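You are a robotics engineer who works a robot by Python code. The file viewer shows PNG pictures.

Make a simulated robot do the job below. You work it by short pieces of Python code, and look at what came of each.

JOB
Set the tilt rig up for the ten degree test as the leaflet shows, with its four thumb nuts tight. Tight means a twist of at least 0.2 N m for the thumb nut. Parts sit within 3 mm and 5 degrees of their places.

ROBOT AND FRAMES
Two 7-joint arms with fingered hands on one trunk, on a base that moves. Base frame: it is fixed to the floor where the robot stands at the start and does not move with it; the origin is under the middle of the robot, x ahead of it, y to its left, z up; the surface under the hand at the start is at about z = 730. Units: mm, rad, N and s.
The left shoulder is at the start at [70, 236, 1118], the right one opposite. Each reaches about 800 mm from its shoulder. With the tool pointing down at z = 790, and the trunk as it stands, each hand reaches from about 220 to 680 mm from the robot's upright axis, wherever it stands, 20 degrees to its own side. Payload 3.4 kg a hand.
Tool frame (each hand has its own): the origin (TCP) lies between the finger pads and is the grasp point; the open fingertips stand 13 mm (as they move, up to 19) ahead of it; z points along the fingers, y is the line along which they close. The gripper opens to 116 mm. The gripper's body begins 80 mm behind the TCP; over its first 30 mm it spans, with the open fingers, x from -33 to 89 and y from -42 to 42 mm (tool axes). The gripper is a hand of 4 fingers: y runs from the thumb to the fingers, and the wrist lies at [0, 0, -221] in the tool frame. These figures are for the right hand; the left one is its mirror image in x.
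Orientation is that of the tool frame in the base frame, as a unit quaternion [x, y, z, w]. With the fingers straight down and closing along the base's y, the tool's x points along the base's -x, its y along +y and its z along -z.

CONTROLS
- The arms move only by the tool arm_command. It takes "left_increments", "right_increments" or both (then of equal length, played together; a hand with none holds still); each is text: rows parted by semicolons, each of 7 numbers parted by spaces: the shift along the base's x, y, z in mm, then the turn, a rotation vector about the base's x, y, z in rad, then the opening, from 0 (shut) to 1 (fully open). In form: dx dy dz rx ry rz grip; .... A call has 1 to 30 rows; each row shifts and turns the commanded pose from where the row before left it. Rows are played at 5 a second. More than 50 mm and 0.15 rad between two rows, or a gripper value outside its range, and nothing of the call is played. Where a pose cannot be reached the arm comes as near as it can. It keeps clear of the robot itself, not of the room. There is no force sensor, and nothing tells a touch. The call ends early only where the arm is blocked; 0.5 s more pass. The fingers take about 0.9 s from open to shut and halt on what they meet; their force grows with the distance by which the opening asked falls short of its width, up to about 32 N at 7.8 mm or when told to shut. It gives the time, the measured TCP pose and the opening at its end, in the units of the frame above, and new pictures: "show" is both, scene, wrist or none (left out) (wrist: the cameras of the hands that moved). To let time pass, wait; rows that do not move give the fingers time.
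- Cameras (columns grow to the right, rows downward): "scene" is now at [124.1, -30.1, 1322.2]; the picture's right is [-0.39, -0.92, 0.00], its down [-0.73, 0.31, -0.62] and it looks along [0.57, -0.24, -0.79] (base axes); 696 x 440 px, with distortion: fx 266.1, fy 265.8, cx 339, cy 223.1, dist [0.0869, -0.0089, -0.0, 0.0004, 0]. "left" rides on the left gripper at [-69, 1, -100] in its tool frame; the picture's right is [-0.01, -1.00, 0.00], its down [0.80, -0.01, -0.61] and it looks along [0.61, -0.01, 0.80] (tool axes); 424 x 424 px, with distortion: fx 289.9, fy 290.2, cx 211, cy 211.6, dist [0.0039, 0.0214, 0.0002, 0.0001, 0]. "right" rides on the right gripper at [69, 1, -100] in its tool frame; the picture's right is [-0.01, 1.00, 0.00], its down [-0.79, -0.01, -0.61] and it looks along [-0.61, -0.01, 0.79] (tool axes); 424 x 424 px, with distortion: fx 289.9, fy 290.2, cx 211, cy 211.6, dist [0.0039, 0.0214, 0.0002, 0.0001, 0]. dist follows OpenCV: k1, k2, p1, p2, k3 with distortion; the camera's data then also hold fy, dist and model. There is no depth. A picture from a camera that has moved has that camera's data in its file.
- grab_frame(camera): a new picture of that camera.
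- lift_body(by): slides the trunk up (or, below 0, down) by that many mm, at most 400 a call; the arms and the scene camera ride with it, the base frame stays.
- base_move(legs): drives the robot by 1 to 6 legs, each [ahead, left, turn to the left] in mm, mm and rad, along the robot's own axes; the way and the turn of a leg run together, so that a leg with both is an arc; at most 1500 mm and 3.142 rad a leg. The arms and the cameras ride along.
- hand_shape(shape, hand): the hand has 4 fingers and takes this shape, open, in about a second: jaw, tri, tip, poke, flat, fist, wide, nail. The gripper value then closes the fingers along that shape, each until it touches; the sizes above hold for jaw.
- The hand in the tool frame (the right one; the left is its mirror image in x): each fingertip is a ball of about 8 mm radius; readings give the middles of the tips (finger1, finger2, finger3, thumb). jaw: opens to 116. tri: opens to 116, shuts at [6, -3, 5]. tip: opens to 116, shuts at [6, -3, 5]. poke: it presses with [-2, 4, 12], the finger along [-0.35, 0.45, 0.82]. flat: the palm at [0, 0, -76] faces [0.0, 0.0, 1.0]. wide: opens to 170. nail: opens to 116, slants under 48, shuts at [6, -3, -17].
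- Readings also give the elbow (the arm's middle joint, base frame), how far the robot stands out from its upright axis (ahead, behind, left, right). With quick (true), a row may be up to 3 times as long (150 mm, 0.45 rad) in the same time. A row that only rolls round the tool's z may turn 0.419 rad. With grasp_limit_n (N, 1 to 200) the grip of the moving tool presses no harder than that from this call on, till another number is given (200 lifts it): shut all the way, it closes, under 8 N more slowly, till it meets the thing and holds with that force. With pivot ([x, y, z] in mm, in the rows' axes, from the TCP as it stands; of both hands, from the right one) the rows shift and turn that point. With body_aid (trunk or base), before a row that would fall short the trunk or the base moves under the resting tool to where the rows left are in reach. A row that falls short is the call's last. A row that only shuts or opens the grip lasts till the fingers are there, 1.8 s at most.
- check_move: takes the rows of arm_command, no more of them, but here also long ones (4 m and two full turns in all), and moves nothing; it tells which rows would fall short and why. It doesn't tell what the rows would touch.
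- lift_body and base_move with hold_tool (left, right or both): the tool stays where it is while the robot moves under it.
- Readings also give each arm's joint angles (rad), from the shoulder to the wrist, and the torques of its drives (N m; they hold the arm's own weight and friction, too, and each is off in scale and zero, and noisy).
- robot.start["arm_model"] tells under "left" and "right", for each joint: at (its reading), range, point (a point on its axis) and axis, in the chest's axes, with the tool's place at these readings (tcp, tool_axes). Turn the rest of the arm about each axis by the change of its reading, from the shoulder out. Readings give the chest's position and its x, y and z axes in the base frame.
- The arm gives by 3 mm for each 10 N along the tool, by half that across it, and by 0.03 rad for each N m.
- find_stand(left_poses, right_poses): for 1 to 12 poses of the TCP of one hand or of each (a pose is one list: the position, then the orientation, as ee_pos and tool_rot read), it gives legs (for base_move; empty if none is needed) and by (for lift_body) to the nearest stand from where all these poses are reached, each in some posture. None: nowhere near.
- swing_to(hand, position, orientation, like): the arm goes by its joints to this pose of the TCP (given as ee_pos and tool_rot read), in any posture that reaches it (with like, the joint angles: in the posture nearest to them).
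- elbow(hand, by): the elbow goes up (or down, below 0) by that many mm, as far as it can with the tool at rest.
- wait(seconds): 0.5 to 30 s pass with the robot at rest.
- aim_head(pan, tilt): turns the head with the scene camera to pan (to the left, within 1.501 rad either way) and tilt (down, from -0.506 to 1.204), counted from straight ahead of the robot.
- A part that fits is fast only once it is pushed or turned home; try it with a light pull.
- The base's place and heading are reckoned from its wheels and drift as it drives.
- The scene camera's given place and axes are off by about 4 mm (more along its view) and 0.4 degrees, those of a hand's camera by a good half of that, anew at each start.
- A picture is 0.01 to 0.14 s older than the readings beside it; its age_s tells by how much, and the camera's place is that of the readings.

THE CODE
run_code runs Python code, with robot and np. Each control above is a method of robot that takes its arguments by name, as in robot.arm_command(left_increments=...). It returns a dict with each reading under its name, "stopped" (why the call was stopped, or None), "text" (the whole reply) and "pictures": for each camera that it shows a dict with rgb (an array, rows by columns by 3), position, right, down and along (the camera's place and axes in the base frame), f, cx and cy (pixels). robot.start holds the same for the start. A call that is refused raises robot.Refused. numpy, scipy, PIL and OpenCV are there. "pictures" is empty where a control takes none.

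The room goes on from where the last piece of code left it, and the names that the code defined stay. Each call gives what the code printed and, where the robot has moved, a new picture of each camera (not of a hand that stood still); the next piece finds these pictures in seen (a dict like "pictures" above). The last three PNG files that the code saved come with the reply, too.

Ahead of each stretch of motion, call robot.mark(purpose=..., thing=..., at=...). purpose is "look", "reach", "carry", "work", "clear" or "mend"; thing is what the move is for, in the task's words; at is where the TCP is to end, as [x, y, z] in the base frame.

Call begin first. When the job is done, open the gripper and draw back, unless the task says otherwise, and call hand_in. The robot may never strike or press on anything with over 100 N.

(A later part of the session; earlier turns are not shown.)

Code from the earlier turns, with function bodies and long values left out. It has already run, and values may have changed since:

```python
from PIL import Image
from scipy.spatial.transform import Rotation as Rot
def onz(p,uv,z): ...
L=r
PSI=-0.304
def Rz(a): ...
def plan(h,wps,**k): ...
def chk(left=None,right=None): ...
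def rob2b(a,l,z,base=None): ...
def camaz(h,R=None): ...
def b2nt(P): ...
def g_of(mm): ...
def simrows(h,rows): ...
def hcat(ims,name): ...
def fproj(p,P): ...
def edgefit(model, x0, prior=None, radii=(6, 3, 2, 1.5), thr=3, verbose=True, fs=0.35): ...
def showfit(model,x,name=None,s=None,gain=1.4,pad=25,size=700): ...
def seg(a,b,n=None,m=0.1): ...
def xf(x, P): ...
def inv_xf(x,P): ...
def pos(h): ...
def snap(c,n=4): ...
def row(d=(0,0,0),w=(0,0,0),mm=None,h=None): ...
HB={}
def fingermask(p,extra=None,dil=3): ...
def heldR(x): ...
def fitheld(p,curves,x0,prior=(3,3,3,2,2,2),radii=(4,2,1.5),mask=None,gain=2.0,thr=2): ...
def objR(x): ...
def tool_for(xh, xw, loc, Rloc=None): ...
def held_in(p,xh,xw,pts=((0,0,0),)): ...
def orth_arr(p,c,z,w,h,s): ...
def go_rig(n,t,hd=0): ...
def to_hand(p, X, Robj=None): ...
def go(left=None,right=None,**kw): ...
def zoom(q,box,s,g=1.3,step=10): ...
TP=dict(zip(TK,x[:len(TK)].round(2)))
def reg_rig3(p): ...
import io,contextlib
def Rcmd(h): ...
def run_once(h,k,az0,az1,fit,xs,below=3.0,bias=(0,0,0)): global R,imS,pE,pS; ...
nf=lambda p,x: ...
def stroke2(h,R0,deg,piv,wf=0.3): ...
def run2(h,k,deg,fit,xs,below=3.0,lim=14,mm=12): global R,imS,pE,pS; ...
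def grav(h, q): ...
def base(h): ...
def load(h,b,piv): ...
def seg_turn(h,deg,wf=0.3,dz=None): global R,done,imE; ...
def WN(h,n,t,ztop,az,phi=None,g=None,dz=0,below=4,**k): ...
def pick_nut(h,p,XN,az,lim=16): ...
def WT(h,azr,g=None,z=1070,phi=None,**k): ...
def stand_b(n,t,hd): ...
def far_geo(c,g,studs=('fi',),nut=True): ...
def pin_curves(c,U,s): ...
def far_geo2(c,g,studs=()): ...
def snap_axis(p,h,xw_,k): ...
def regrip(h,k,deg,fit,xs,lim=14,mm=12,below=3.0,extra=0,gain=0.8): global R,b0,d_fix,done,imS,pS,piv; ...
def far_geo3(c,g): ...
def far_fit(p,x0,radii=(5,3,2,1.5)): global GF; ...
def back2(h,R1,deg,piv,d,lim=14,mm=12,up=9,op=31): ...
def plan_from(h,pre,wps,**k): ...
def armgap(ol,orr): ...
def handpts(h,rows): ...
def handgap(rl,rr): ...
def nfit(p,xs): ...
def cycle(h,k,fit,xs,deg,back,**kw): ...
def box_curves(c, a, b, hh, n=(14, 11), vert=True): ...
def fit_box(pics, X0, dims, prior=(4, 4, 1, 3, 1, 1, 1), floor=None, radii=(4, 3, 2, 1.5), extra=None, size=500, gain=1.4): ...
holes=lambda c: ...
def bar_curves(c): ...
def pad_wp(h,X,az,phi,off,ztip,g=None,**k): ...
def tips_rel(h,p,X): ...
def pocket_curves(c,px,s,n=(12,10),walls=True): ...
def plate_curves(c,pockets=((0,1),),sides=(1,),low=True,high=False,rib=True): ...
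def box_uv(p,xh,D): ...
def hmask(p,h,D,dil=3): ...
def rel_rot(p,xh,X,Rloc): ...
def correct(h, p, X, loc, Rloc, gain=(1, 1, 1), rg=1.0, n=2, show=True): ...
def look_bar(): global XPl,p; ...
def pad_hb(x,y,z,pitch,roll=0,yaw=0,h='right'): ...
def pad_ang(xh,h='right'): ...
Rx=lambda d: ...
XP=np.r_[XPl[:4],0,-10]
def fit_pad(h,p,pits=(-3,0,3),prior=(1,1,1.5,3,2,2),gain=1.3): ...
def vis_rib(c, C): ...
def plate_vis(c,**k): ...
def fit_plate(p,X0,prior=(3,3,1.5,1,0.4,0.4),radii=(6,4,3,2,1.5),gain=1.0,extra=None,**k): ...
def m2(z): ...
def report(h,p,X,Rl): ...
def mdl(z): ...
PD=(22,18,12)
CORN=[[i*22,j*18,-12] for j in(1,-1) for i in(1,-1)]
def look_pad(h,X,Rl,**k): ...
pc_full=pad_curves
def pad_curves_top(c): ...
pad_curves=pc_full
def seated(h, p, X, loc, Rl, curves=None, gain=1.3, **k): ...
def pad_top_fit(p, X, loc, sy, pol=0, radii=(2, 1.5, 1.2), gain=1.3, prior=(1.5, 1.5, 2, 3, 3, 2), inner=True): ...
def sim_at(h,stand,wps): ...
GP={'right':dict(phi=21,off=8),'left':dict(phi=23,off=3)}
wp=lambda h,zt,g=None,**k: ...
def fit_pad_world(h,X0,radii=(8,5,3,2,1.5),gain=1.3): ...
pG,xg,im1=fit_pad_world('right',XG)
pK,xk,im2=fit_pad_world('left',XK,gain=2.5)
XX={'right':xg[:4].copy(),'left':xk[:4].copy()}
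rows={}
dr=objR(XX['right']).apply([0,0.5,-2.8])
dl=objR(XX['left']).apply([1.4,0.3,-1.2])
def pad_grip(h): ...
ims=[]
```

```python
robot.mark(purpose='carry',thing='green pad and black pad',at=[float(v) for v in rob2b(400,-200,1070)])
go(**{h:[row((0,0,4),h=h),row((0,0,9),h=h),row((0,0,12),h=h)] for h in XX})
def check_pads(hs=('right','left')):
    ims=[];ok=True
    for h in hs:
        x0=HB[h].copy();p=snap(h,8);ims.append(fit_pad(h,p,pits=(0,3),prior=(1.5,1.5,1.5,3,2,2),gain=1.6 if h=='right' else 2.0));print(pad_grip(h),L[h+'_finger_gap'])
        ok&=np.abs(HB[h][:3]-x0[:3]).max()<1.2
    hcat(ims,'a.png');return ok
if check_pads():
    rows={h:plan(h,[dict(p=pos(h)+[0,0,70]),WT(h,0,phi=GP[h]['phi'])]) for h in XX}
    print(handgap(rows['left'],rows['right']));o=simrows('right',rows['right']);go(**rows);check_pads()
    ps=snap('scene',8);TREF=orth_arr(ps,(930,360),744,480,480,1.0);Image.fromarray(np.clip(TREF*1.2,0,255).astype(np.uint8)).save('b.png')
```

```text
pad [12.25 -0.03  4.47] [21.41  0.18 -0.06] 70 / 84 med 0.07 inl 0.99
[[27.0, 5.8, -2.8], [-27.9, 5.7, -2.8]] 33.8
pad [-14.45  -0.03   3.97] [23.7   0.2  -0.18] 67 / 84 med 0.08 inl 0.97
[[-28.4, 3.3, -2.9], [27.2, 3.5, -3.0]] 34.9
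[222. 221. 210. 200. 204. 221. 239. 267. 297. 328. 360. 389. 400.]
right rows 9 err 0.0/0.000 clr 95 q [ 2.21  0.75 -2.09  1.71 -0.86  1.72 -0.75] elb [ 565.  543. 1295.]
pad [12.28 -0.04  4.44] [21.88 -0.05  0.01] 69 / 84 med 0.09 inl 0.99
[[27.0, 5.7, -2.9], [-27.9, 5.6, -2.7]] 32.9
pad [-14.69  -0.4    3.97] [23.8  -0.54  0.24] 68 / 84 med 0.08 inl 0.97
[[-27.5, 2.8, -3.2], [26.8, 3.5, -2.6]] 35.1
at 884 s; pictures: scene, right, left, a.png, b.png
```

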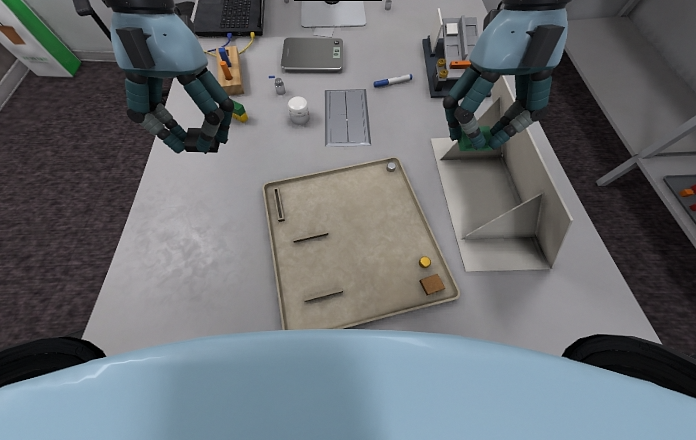

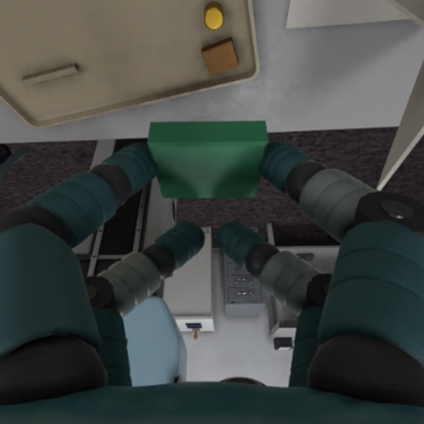

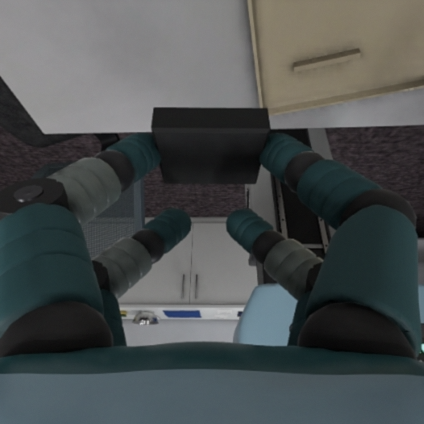

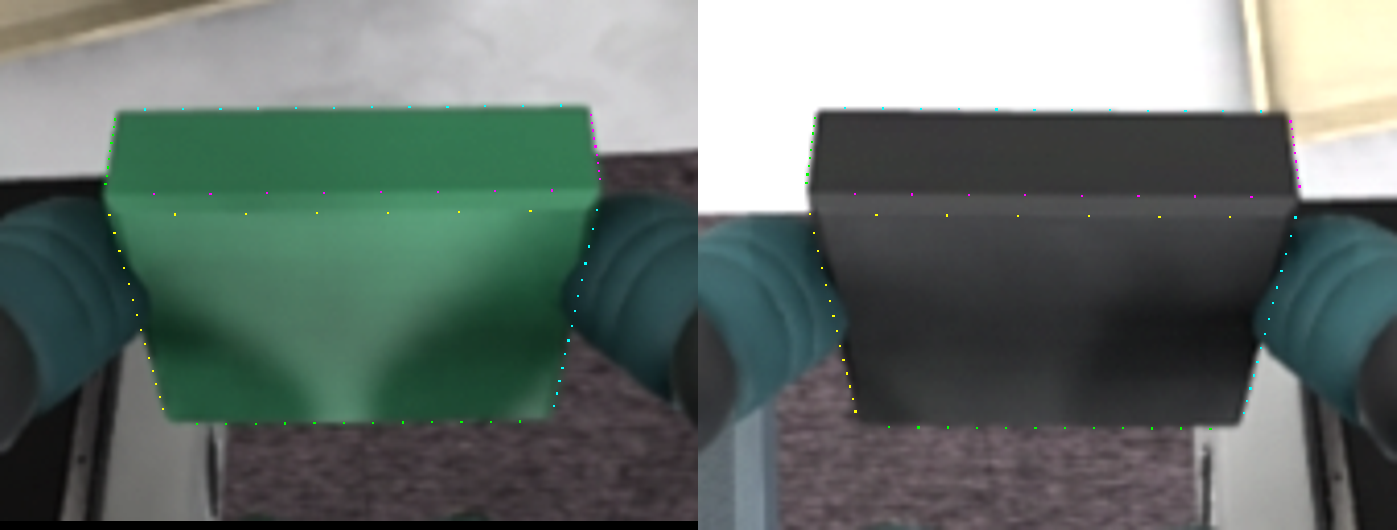

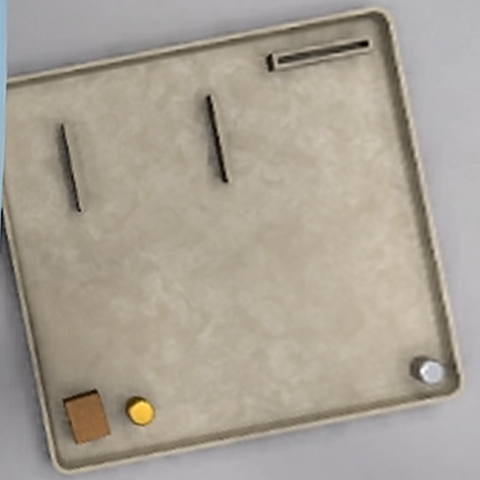

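```python
robot.mark(purpose='carry',thing='green pad and black pad',at=[float(v) for v in xf(XP,[[164.5,-31,10]])[0]])
ps=go_rig(112,-280);im=reg_rig3(ps);im.save('b.png');check_pads()
def pad_target(h,X,i,s,zc,tilt):
    # held pad over pocket i on side s, its top centre zc above the plate, outer edge low by tilt
    Rl=Rx(-s*tilt)*(Rz(np.pi) if s>0 else Rot.identity());return tool_for(HB[h],X,[(TP['p1'],TP['p2'])[i],s*(TP['py']+1.0),zc],Rl)
P,Rt=pad_target('right',XP,1,-1,34,6);up=objR(XP).apply([0,0,1])
rr=plan('right',[dict(p=P+up*55,R=Rt),dict(p=P,R=Rt)]);o=simrows('right',rr);print(handgap(None,rr),np.degrees(camaz('right',Rt)-PSI));chk(None,rr)
```

```text
match 0.93 0.5
coarse [ 524.7  -232.32  741.3   -94.7 ]
fit [ 527.92 -234.49  741.28  -94.15   -0.     -0.  ] sd [0.19 0.16 0.27 0.1  0.01 0.01] n 138 / 138 med 0.11 inl 1.0
reg PSI -0.4927 ORG [-196.82  157.33    0.  ] res [0. 0. 0.]
robot [ 130.01 -268.13   -0.19]
pad [12.5  -0.27  4.58] [22.95 -0.13 -0.22] 68 / 84 med 0.13 inl 0.99
[[27.3, 5.4, -2.9], [-27.6, 5.5, -2.6]] 33.9
pad [-14.91  -0.36   3.87] [23.78 -0.64  0.25] 68 / 84 med 0.11 inl 0.94
[[-27.4, 2.6, -3.3], [26.9, 3.2, -2.5]] 35.1
right rows 9 err 0.0/0.000 clr 300 q [ 1.81  0.19 -2.2   1.74 -1.09  1.17 -0.2 ] elb [ 469. -533. 1230.]
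[393. 366. 332. 299. 266. 233. 213. 214. 216.] -7.624272582520415
right every row is in reach
right fingertips at the last pose, as now bent (base frame): [[64.0, -378.0, 846.0], [43.0, -344.0, 859.0], [56.0, -325.0, 854.0], [93.0, -333.0, 837.0]]
at 895 s; pictures: scene, right, left, b.png, a.png
```

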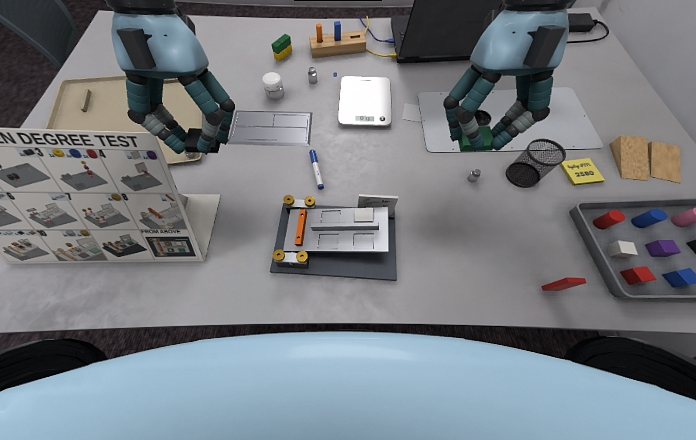

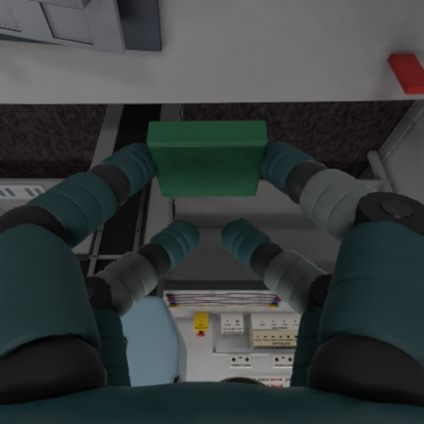

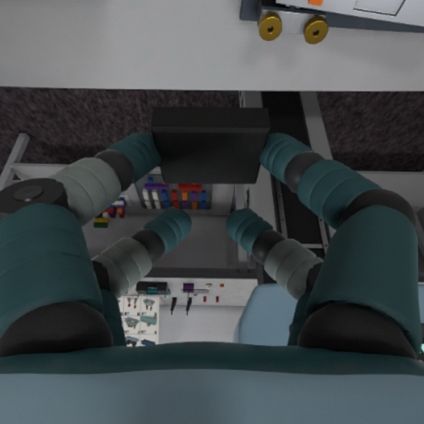

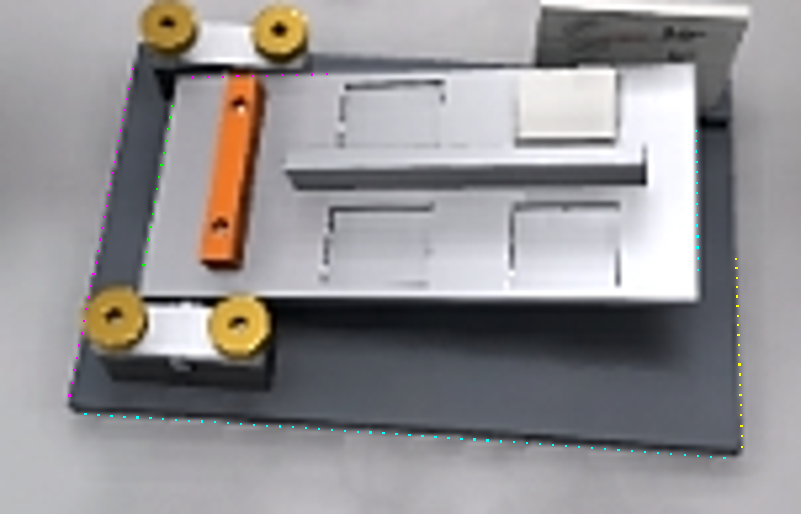

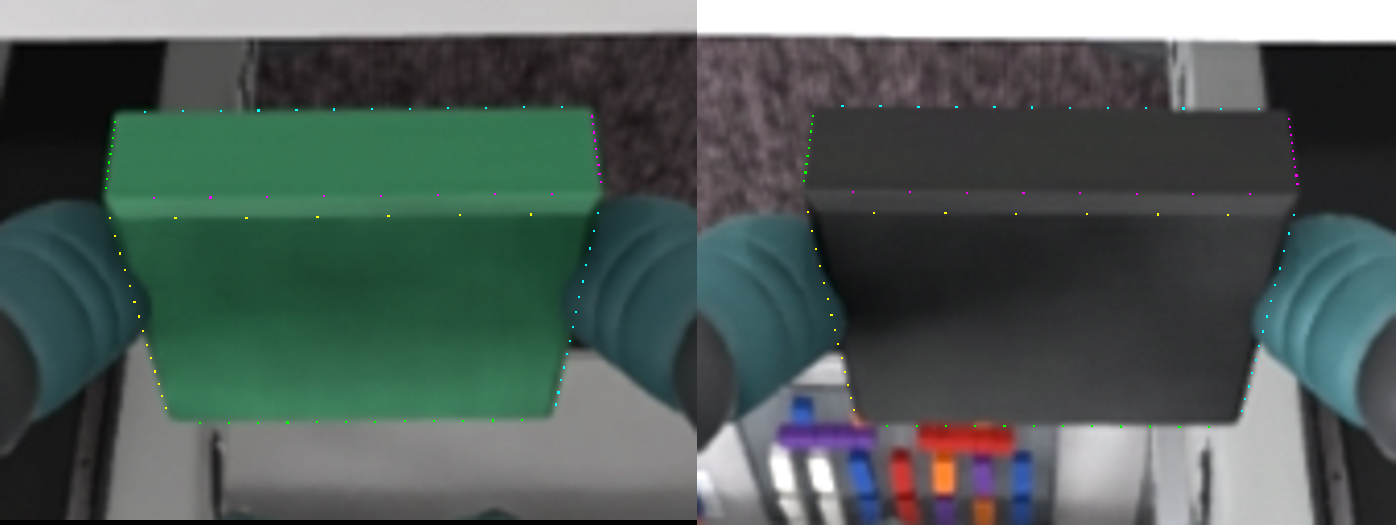

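```python
h='right';robot.mark(purpose='carry',thing='green pad',at=[float(v) for v in P-up*24])
go(right=rr)
KN=dict(sides=(-1,),pockets=((1,-1),(0,1),(0,-1)),low=False,high=True);I3=Rot.identity()
p,XPr=look_pad(h,XP,I3,**KN)
```

```text
pad [12.67 -0.3   4.62] [23.23 -0.31 -0.18] 68 / 84 med 0.08 inl 0.97
fit [ 520.93 -168.22  782.88  -94.36   -0.06  -10.02] sd [0.15 0.07 0.23 0.07 0.09 0.09] n 154 / 380 med 0.35 inl 0.72
top [163.74 -30.    32.02] rot [ 6.32 -0.07 -0.06]
corners [[185.8, -10.8, 22.1], [141.8, -10.8, 22.1], [185.7, -46.6, 18.1], [141.7, -46.5, 18.1]]
tips [[191.1, -24.4, 29.8], [176.1, -58.3, 44.1], [152.0, -59.4, 44.9], [136.2, -24.4, 30.2]]
at 898 s; pictures: scene, right, b.png, a.png
```

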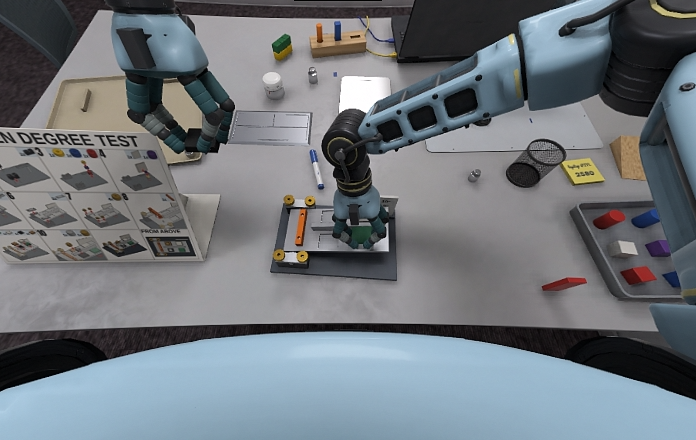

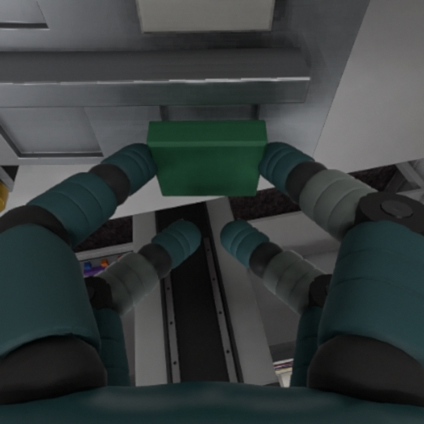

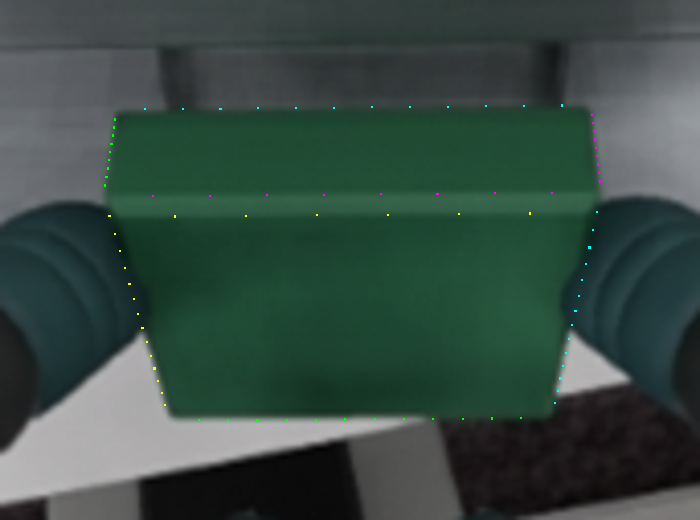

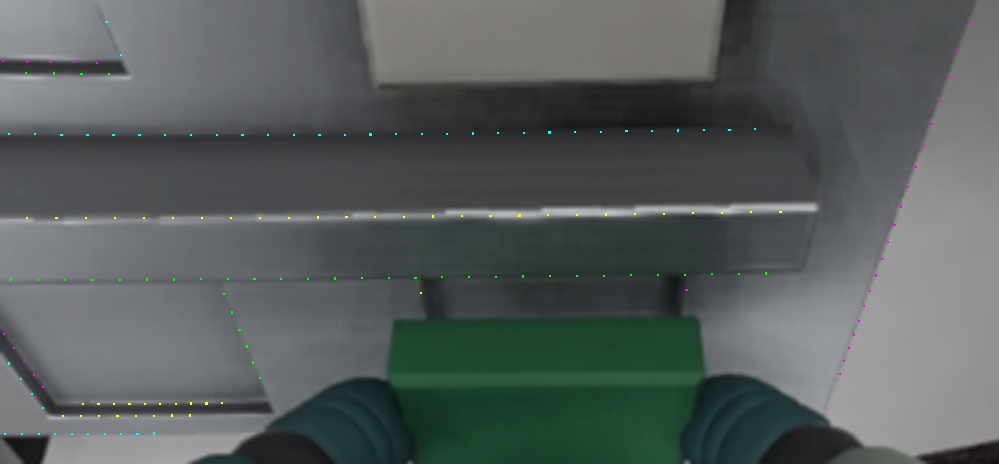

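```python
def to_edge(h,p,X,tgt,gain=(1,1,1),parts=(0.6,0.4)):
    C=held_in(p,HB[h],X,CORN)[0];e=C[2:].mean(0);e[0]=C[:,0].mean();d=(np.array(tgt)-e)*gain;Rp=objR(X);print('move',d.round(2))
    go(**{h:[row(Rp.apply(d*f),h=h) for f in parts]})
to_edge(h,p,XPr,[164.5,-48.9,2.3])
p,XPr=look_pad(h,np.r_[XPr[:4],0,-10],I3,**KN)
```

```text
move [  0.74  -2.33 -15.81]
pad [12.7  -0.2   4.56] [23.45 -0.23 -0.07] 60 / 84 med 0.04 inl 0.9
fit [ 522.33 -166.5   785.45  -94.02    0.24  -10.21] sd [0.25 0.11 0.32 0.09 0.1  0.12] n 99 / 375 med 0.32 inl 0.7
top [165.23 -34.16  14.81] rot [ 6.2   0.26 -0.48]
corners [[187.3, -15.1, 4.7], [143.3, -14.8, 4.9], [187.0, -50.9, 0.8], [143.0, -50.6, 1.0]]
tips [[192.5, -28.8, 12.4], [178.8, -63.9, 27.3], [151.9, -63.7, 27.2], [137.6, -28.5, 13.0]]
at 899 s; pictures: scene, right, b.png, a.png
```

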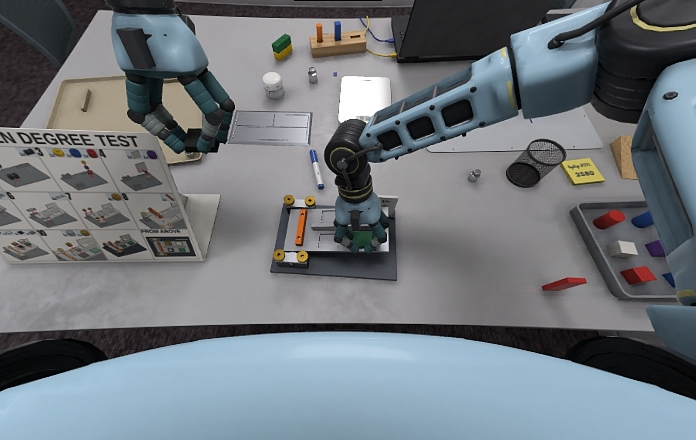

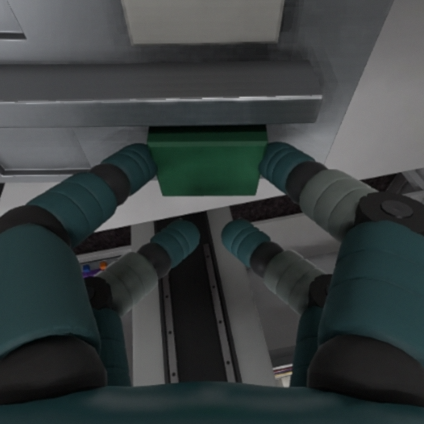

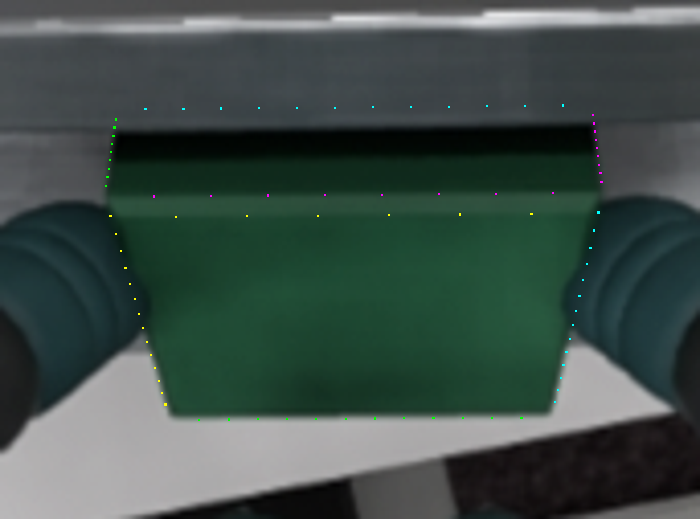

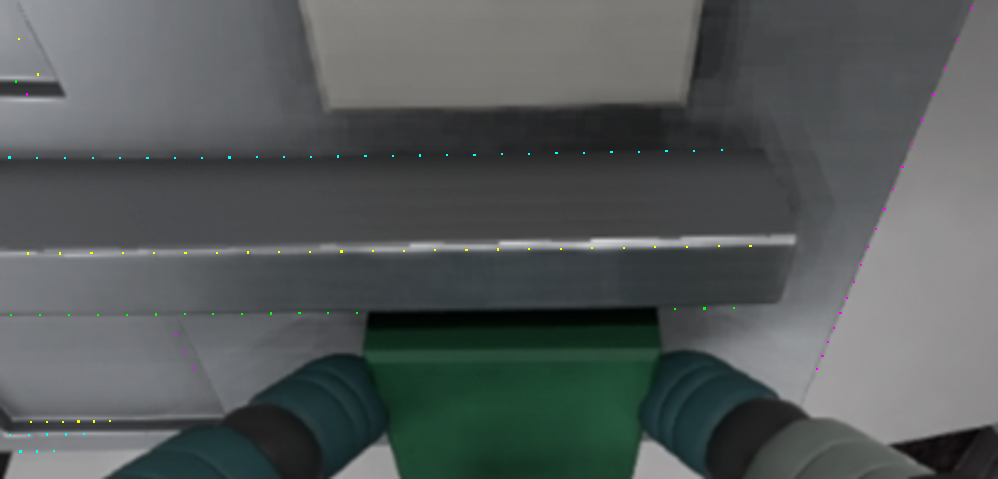

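```python
SEAT={'white':np.array([164.23,31.24,9.3])}
def seat_curves(c):
    o=[]
    for loc in SEAT.values():
        a,b,k=22,18,1.25;cl=c-loc
        for i in(1,-1):
            # the far edge of each pair is a silhouette
            if i*cl[0]<a: o.append(seg([i*a,-b,-k],[i*a,b,-k],12,0.07)+loc if abs(i*a-cl[0])<cl[2] else seg([i*(a-k),-b+k,0],[i*(a-k),b-k,0],12,0.07)+loc)
            if i*cl[1]<b: o.append(seg([-a,i*b,-k],[a,i*b,-k],14,0.07)+loc if abs(i*b-cl[1])<cl[2] else seg([-a+k,i*(b-k),0],[a-k,i*(b-k),0],14,0.07)+loc)
    for e in('r0','r1'): o.append(seg([TP[e],-TP['rw'],TP['rh']],[TP[e],TP['rw'],TP['rh']],6,0.15))
    return [C[v] for C in o for v in [vis_rib(c,C)|(C[:,2]>20)] if v.sum()>=3]
X0=np.array([520.93,-168.22,782.88,-94.36,0,-10])
for pri in((2,2,1.5,0.15,0.1,0.1),(2,2,1.5,0.4,0.2,0.2)):
  for rad in((4,3,2,1.5,1.2),(2.5,2,1.5,1.2)):
    X,im=fit_plate(p,X0,radii=rad,gain=1.5,prior=pri,extra=seat_curves,**KN);print(held_in(p,HB[h],X,CORN)[0].round(1).tolist())
X,im=fit_plate(p,X0,radii=(4,3,2,1.5,1.2),gain=1.5,prior=(2,2,1.5,0.15,0.1,0.1),extra=seat_curves,**KN)
im.resize((1600,int(1600*im.height/im.width))).save('a.png')
```

```text
fit [ 521.85 -167.81  784.32  -94.36   -0.05  -10.01] sd [0.19 0.05 0.24 0.07 0.08 0.07] n 121 / 425 med 0.45 inl 0.57
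[[186.3, -13.8, 6.6], [142.3, -13.7, 6.7], [186.2, -49.6, 2.5], [142.2, -49.4, 2.6]]
fit [ 521.85 -167.81  784.32  -94.36   -0.05  -10.01] sd [0.19 0.05 0.24 0.07 0.08 0.07] n 121 / 425 med 0.45 inl 0.57
[[186.3, -13.8, 6.6], [142.3, -13.7, 6.7], [186.2, -49.6, 2.5], [142.2, -49.4, 2.6]]
fit [ 521.83 -167.8   784.21  -94.37   -0.15  -10.05] sd [0.23 0.05 0.31 0.08 0.11 0.1 ] n 120 / 425 med 0.44 inl 0.61
[[186.3, -13.8, 6.6], [142.3, -13.7, 6.7], [186.2, -49.5, 2.4], [142.2, -49.4, 2.5]]
fit [ 521.83 -167.8   784.21  -94.37   -0.15  -10.05] sd [0.23 0.05 0.31 0.08 0.11 0.1 ] n 120 / 425 med 0.44 inl 0.61
[[186.3, -13.8, 6.6], [142.3, -13.7, 6.7], [186.2, -49.5, 2.4], [142.2, -49.4, 2.5]]
fit [ 521.85 -167.81  784.32  -94.36   -0.05  -10.01] sd [0.19 0.05 0.24 0.07 0.08 0.07] n 121 / 425 med 0.45 inl 0.57
at 899 s; pictures: a.png
```

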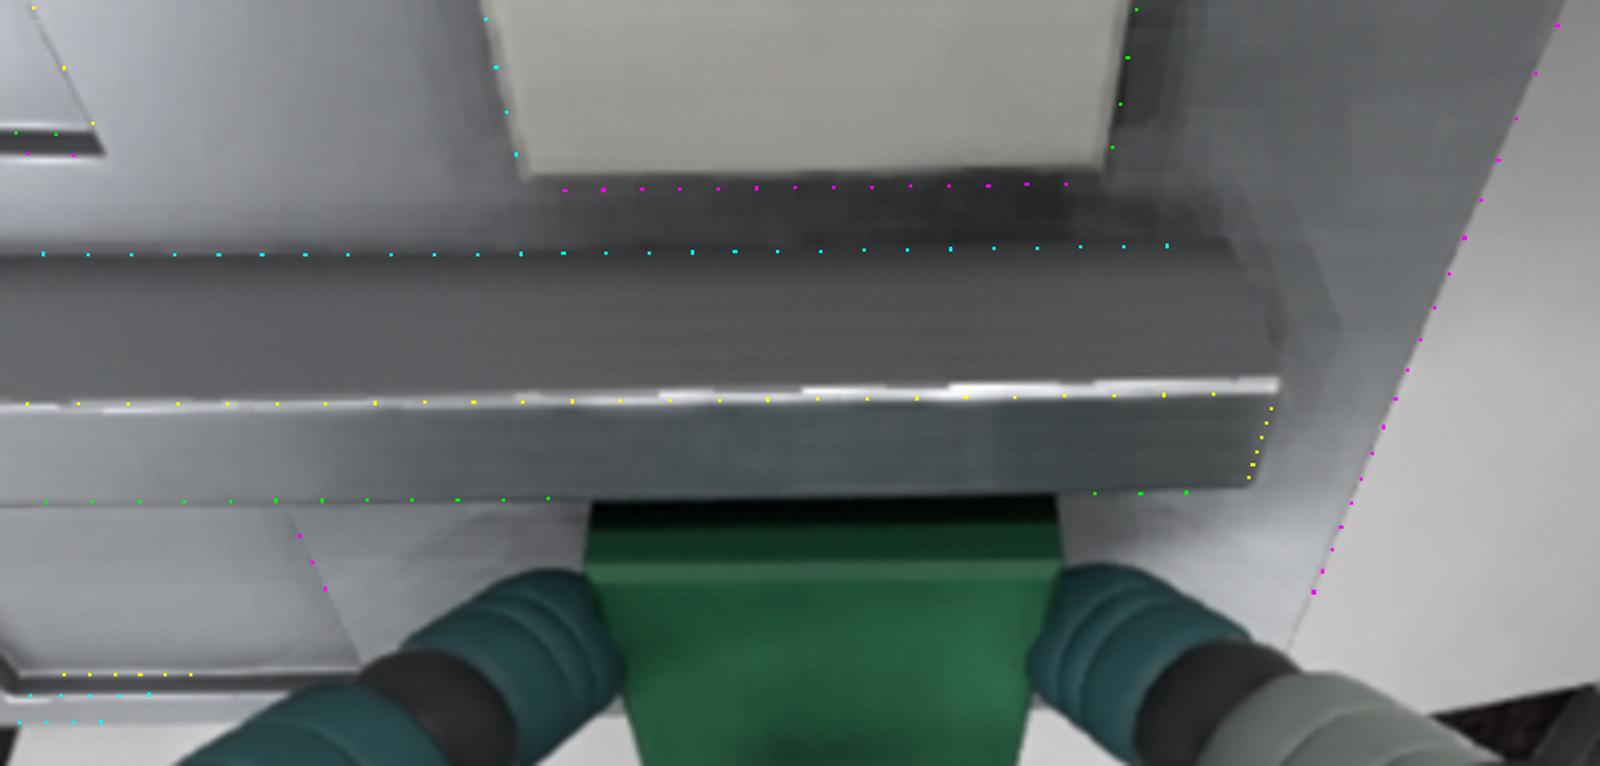

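```python
def fit_plate2(p,X0,prior=(2,2,1.5,0.5,0.3,0.3),gain=1.5,extra=seat_curves,show=True,**k):
    c=inv_xf(X0,p['position']);s=1 if c[1]>0 else -1
    cs=[C for C in plate_vis(c,**k) if not(abs(C[0,2]-TP['rh'])<.1 and C[0,1]*s>0)]+extra(c)
    mdl=lambda x:[(p,xf(x,C)) for C in cs];res=[]
    for dy in(-0.5,0,0.5):
        x1=X0.copy();c0=xf(X0,[c*[1,0.3,0]])[0];x1[3]+=dy;x1[:3]+=b2nt(c0)-b2nt(xf(x1,[c*[1,0.3,0]])[0]);f=io.StringIO()
        with contextlib.redirect_stdout(f):
            x=edgefit(mdl,x1,prior=prior,radii=(4,3,2),thr=1.5,fs=1.2);x=edgefit(mdl,x,prior=np.array(prior)*0.7,radii=(2,1.5),thr=1.5,fs=0.6)
        t=f.getvalue().splitlines()[-1];res.append((-float(t.split('inl')[1])*float(t.split(' n ')[1].split('/')[0]),x,t))
    if show:
        for r in res:print('  ',r[1].round(2),r[2].split(' n ')[1])
    x=min(res,key=lambda r:r[0])[1]
    def m2(x):
        o=[]
        for q,C in mdl(x):
            uv=fproj(q,C);k_=(uv>0).all(1)&(uv<423).all(1);ij=np.clip(uv.round().astype(int),0,423);o.append((q,C,k_&~q['mask'][ij[:,1],ij[:,0]]))
        return o
    return x,showfit(m2,x,None,gain=gain,size=1500,pad=8)[0]
X,im=fit_plate2(p,X0,**KN);im.save('a.png');report(h,p,X,I3)
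SE=SEAT;SEAT={};X2,im=fit_plate2(p,X0,**KN);report(h,p,X2,I3);SEAT=SE
```

```text
[ 522.35 -167.66  786.85  -94.23    0.81   -9.31] 99 / 385 med 0.42 inl 0.66
   [ 522.34 -167.67  786.92  -94.21    0.84   -9.3 ] 97 / 385 med 0.43 inl 0.68
   [ 522.27 -167.66  786.9   -94.18    0.84   -9.29] 98 / 385 med 0.43 inl 0.68
top [163.72 -33.43  16.54] rot [ 5.64 -0.65 -0.22]
corners [[185.9, -14.4, 6.6], [141.9, -14.2, 6.1], [185.8, -50.3, 3.1], [141.8, -50.1, 2.6]]
tips [[191.0, -28.0, 14.5], [177.2, -63.0, 29.5], [150.3, -62.9, 29.0], [136.1, -27.9, 14.2]]
   [ 522.59 -167.9   787.02  -94.43    0.77   -9.15] 89 / 347 med 0.44 inl 0.65
   [ 522.58 -167.9   787.    -94.43    0.76   -9.15] 89 / 347 med 0.43 inl 0.67
   [ 522.55 -167.9   786.96  -94.42    0.75   -9.17] 89 / 347 med 0.45 inl 0.66
top [163.59 -33.11  16.79] rot [ 5.75 -0.77  0.03]
corners [[185.7, -14.0, 7.0], [141.7, -14.0, 6.4], [185.8, -49.8, 3.3], [141.8, -49.8, 2.8]]
tips [[190.8, -27.6, 14.8], [177.1, -62.6, 29.8], [150.2, -62.7, 29.2], [135.9, -27.6, 14.4]]
at 899 s; pictures: a.png
```

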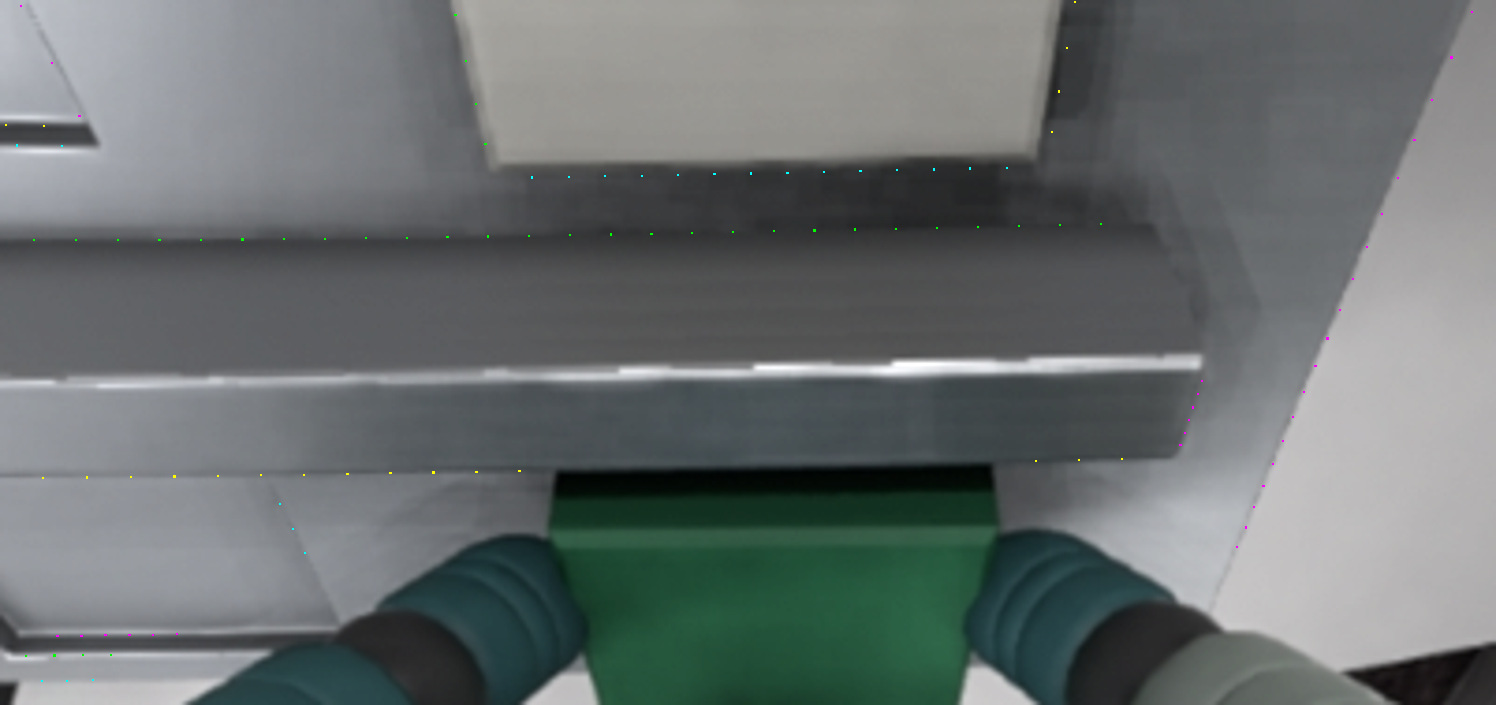

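```python
Rp=objR(X0);b0=base(h);pprev=p
go(right=[row(Rp.apply([0.3,1.4,-0.5]),h=h),row(Rp.apply([0,0,-2.5]),h=h),row(Rp.apply([0,0,-2.2]),h=h)])
def look_pad2(h,X0,Rl,top=False,**k):
    global pad_curves
    p=snap(h,8);pad_curves=(lambda c:[o for i,o in enumerate(pc_full(c)) if i not in(0,5,7)]) if top else pc_full
    im=fit_pad(h,p,pits=(-2,0,2),gain=1.8);im.save('b.png');pad_curves=pc_full;hmask(p,h,PD)
    X,im=fit_plate(p,X0,radii=(4,3,2,1.5,1.2),gain=1.5,prior=(2,2,1.5,0.2,0.12,0.12),extra=seat_curves,**k);im.save('a.png');report(h,p,X,Rl);return p,X
p,XPr=look_pad2(h,np.array([521.7,-167.8,783.8,-94.3,0,-10]),I3,top=True,**KN);print(load(h,b0,[10,0,10]))
```

```text
pad [13.28  0.    5.12] [21.27 -0.38 -0.88] 39 / 54 med 0.08 inl 0.85
fit [ 522.19 -168.13  784.03  -94.02   -0.1    -9.89] sd [0.22 0.05 0.27 0.08 0.09 0.08] n 110 / 424 med 0.41 inl 0.55
top [164.5  -31.8   10.94] rot [ 4.43 -0.32  0.32]
corners [[186.5, -12.8, 0.5], [142.5, -13.0, 0.2], [186.7, -48.7, -2.3], [142.7, -48.9, -2.5]]
tips [[190.1, -27.1, 9.9], [181.7, -61.8, 21.9], [146.4, -61.5, 22.2], [137.6, -26.2, 9.5]]
(array([-0.2, -0.4,  0.9]), -0.003)
at 901 s; pictures: scene, right, b.png, a.png
```

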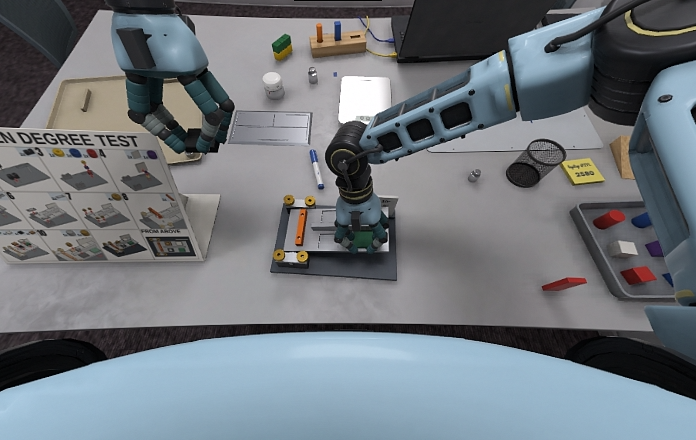

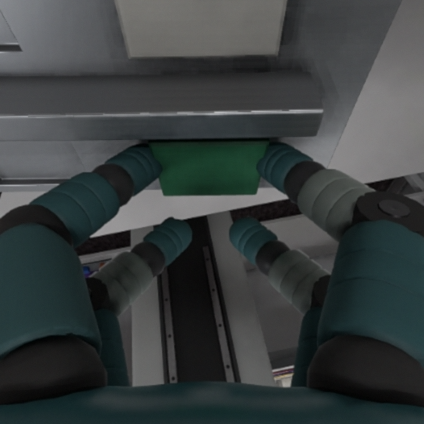

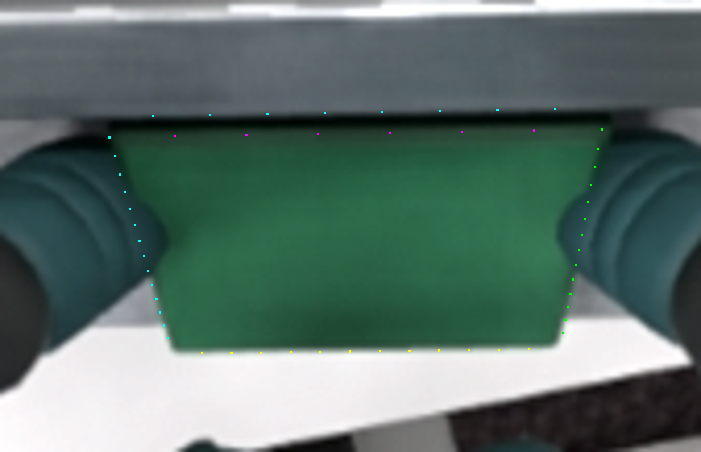

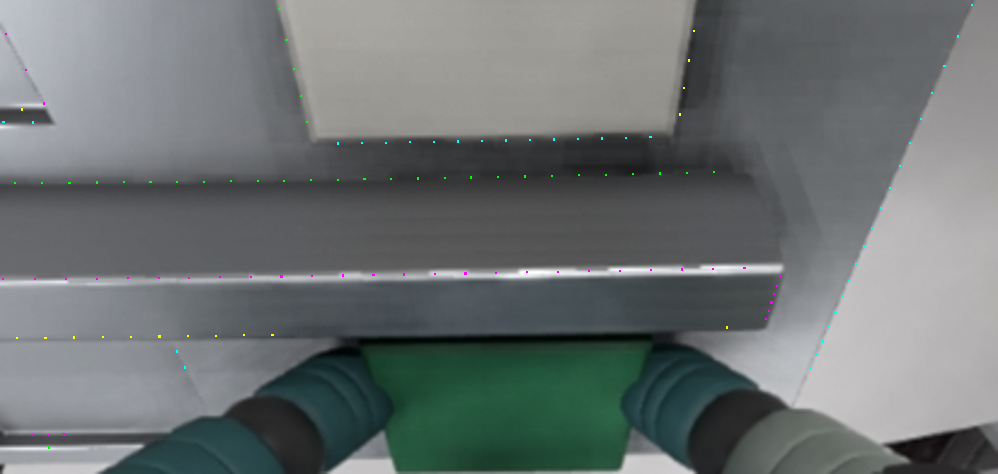

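```python
HB[h]=pad_hb(12.7,-0.2,4.56,23.45,-0.2,-0.1);report(h,p,XPr,I3)
pad_curves=lambda c:[o for i,o in enumerate(pc_full(c)) if i in(2,3,4,6)]
x_,im=fitheld(p,pad_curves,HB[h],prior=(1,1,1,2,1,1),radii=(1.5,1.2),mask=fingermask(p,dil=1),gain=1.8,thr=0.8);pad_curves=pc_full;im.save('b.png');HB[h]=x_;print(pad_ang(x_));report(h,p,XPr,I3)
```

```text
top [164.29 -32.19  11.64] rot [ 6.61 -0.12 -0.46]
corners [[186.5, -13.1, 1.8], [142.5, -12.8, 1.8], [186.2, -48.9, -2.3], [142.2, -48.5, -2.4]]
tips [[190.1, -27.1, 9.9], [181.7, -61.8, 21.9], [146.4, -61.5, 22.2], [137.6, -26.2, 9.5]]
fit [13.58 -0.03  4.85 15.77 17.03 88.1 ] sd [0.22 0.13 0.38 0.44 0.52 0.39] n 29 / 46 med 0.09 inl 0.93
[20.95 -0.64 -0.94]
top [164.47 -31.44  11.11] rot [ 4.11 -0.57  0.37]
corners [[186.5, -12.5, 0.7], [142.5, -12.8, 0.2], [186.7, -48.4, -1.9], [142.7, -48.7, -2.4]]
tips [[190.1, -27.1, 9.9], [181.7, -61.8, 21.9], [146.4, -61.5, 22.2], [137.6, -26.2, 9.5]]
at 901 s; pictures: b.png
```

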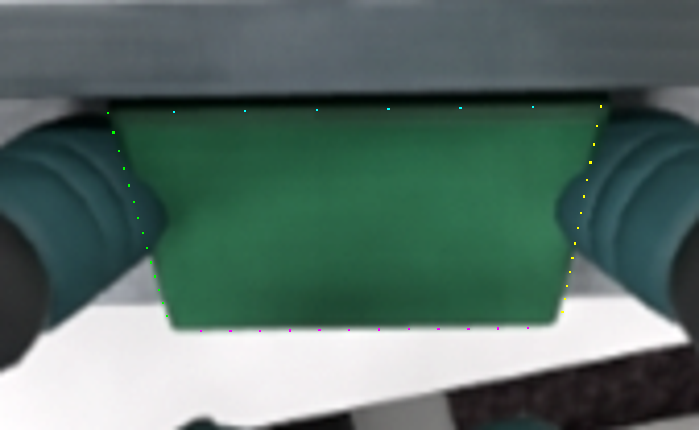

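```python
go(right=[row(Rp.apply([0,-0.7,-0.9]),h=h),row(h=h)]);print(load(h,b0,[10,0,10]))
robot.mark(purpose='clear',thing='green pad',at=[float(v) for v in pos(h)+up*30])
go(right=[row(up*0.7,mm=42,h=h),row(up*0.7,mm=52,h=h),row(up*6,mm=54,h=h),row(up*16,mm=54,h=h),row(up*12,mm=54,h=h)])
p=snap(h,8);hmask(p,h,None)
XPr,im=fit_plate(p,np.array([521.7,-167.8,783.4,-94.3,0,-10]),radii=(4,3,2,1.5,1.2),gain=1.5,prior=(2,2,1.5,0.3,0.15,0.15),extra=seat_curves,sides=(-1,),pockets=((0,1),(0,-1)),low=False,high=True);im.save('a.png')
ims=[]
for pol in(1,-1):
    z,im=pad_top_fit(p,XPr,np.array([164.3,-31.2,9.3]),1,pol,gain=1.8,radii=(3,2,1.5,1.2));ims.append(im)
hcat(ims,'b.png')
```

```text
(array([ 1.2, -0.5,  4.6]), -0.032)
fit [ 522.99 -168.05  783.04  -94.35   -0.1   -10.07] sd [0.13 0.06 0.21 0.06 0.08 0.09] n 193 / 393 med 0.33 inl 0.67
fit [164.82 -31.4    8.88  -0.12   0.39  -0.22] sd [0.08 0.41 0.26 1.32 0.63 0.28] n 46 / 60 med 0.1 inl 1.0
fit [164.81 -31.34   8.89  -0.35   0.26  -0.26] sd [0.07 0.19 0.26 0.32 0.55 0.27] n 60 / 60 med 0.08 inl 1.0
at 904 s; pictures: scene, right, a.png, b.png
```

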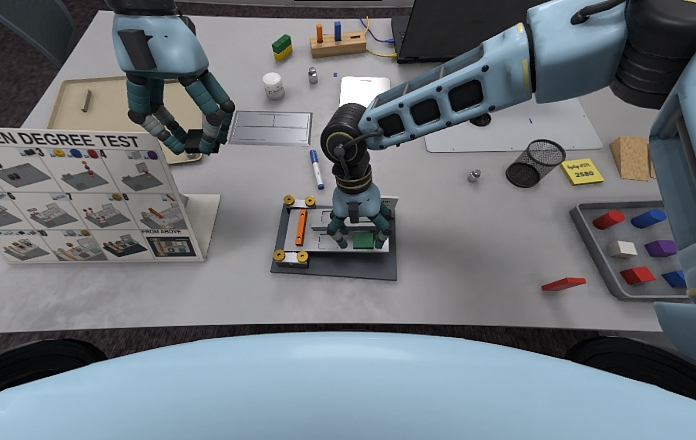

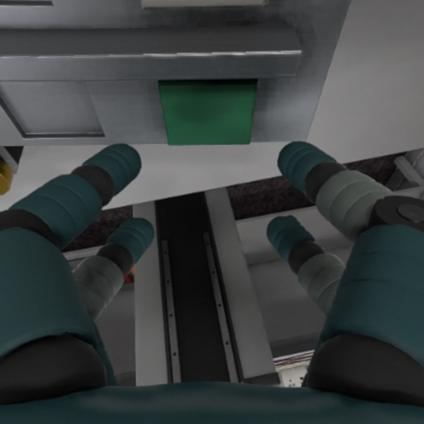

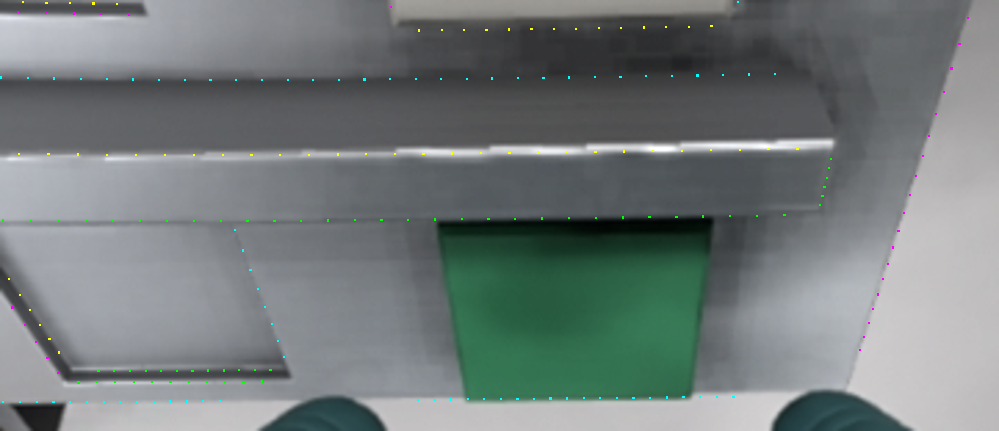

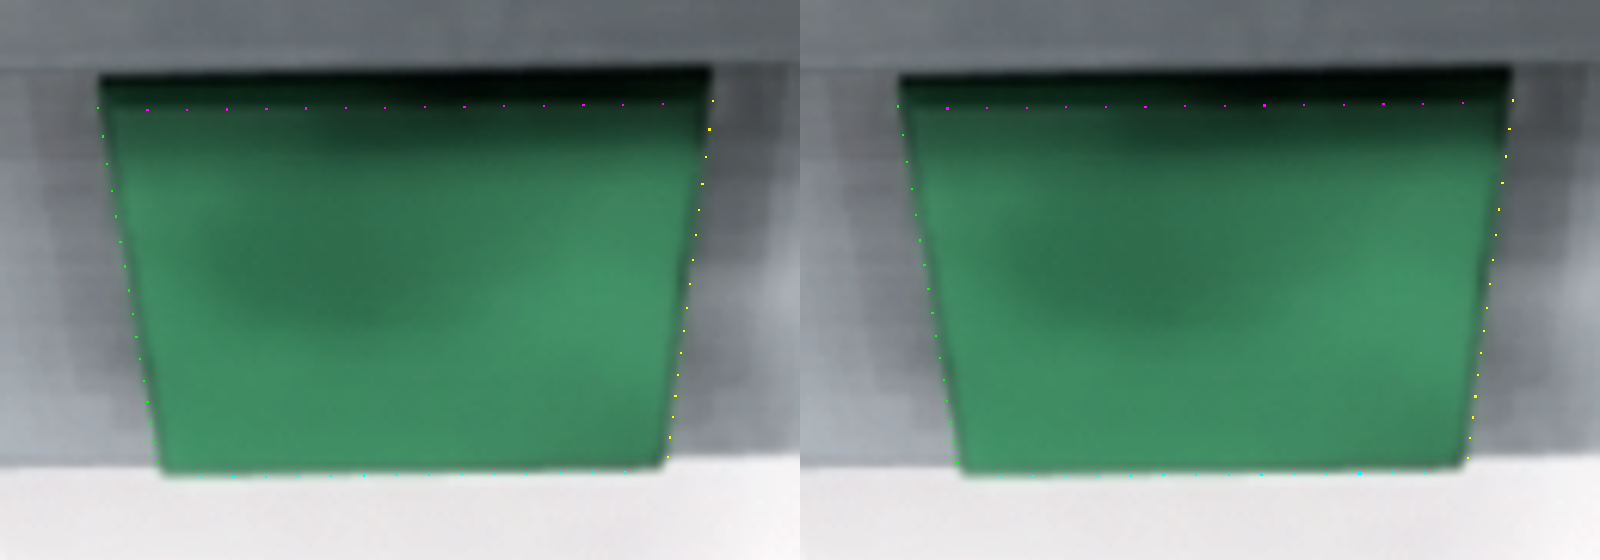

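```python
SEAT={'green':np.array([164.8,-31.3,9.0])};check_pads(('left',))
h='left';XP=np.array([522.2,-168.0,783.0,-94.35,0,-10])
P,Rt=pad_target('left',XP,0,-1,34,6)
rr=plan('right',[dict(p=pos('right')+[0,0,30]),WT('right',20,62,phi=21)])
rl=[row(h='left')]*3+plan('left',[dict(p=P+up*55,R=Rt),dict(p=P,R=Rt)])
g=handgap(rl,rr);print(g);o=simrows('left',rl)
if g.min()>150:
    robot.mark(purpose='carry',thing='black pad',at=[float(v) for v in P-up*24])
    go(left=rl,right=rr)
    KB=dict(sides=(-1,),pockets=((0,1),(0,-1)),low=True,high=False)
    p,XPl=look_pad2(h,XP,I3,**KB)
```

```text
pad [-14.99   0.51   4.18] [24.8   1.19 -0.5 ] 65 / 84 med 0.12 inl 0.92
[[-26.3, 3.6, -2.0], [26.4, 2.9, -1.7]] 33.4
[217. 229. 257. 276. 285. 283. 287. 277. 258. 248. 249. 252.]
left rows 12 err 0.0/0.000 clr 114 q [ 1.48  0.44 -1.88  1.77 -1.35  1.22 -0.44] elb [ 459.   60. 1148.]
pad [-15.06   0.05   4.39] [25.01  0.09 -0.04] 68 / 84 med 0.1 inl 1.0
fit [ 523.42 -167.44  782.52  -94.14   -0.06   -9.97] sd [0.12 0.09 0.19 0.05 0.07 0.06] n 133 / 360 med 0.17 inl 0.83
top [ 87.01 -33.22  33.92] rot [ 6.27  1.32 -0.33]
corners [[108.9, -14.1, 23.4], [64.9, -13.9, 24.5], [108.6, -49.9, 19.5], [64.6, -49.7, 20.5]]
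tips [[61.6, -29.1, 33.2], [69.3, -65.2, 46.3], [104.8, -64.7, 46.0], [112.2, -30.0, 31.7]]
at 908 s; pictures: scene, right, left, b.png, a.png
```

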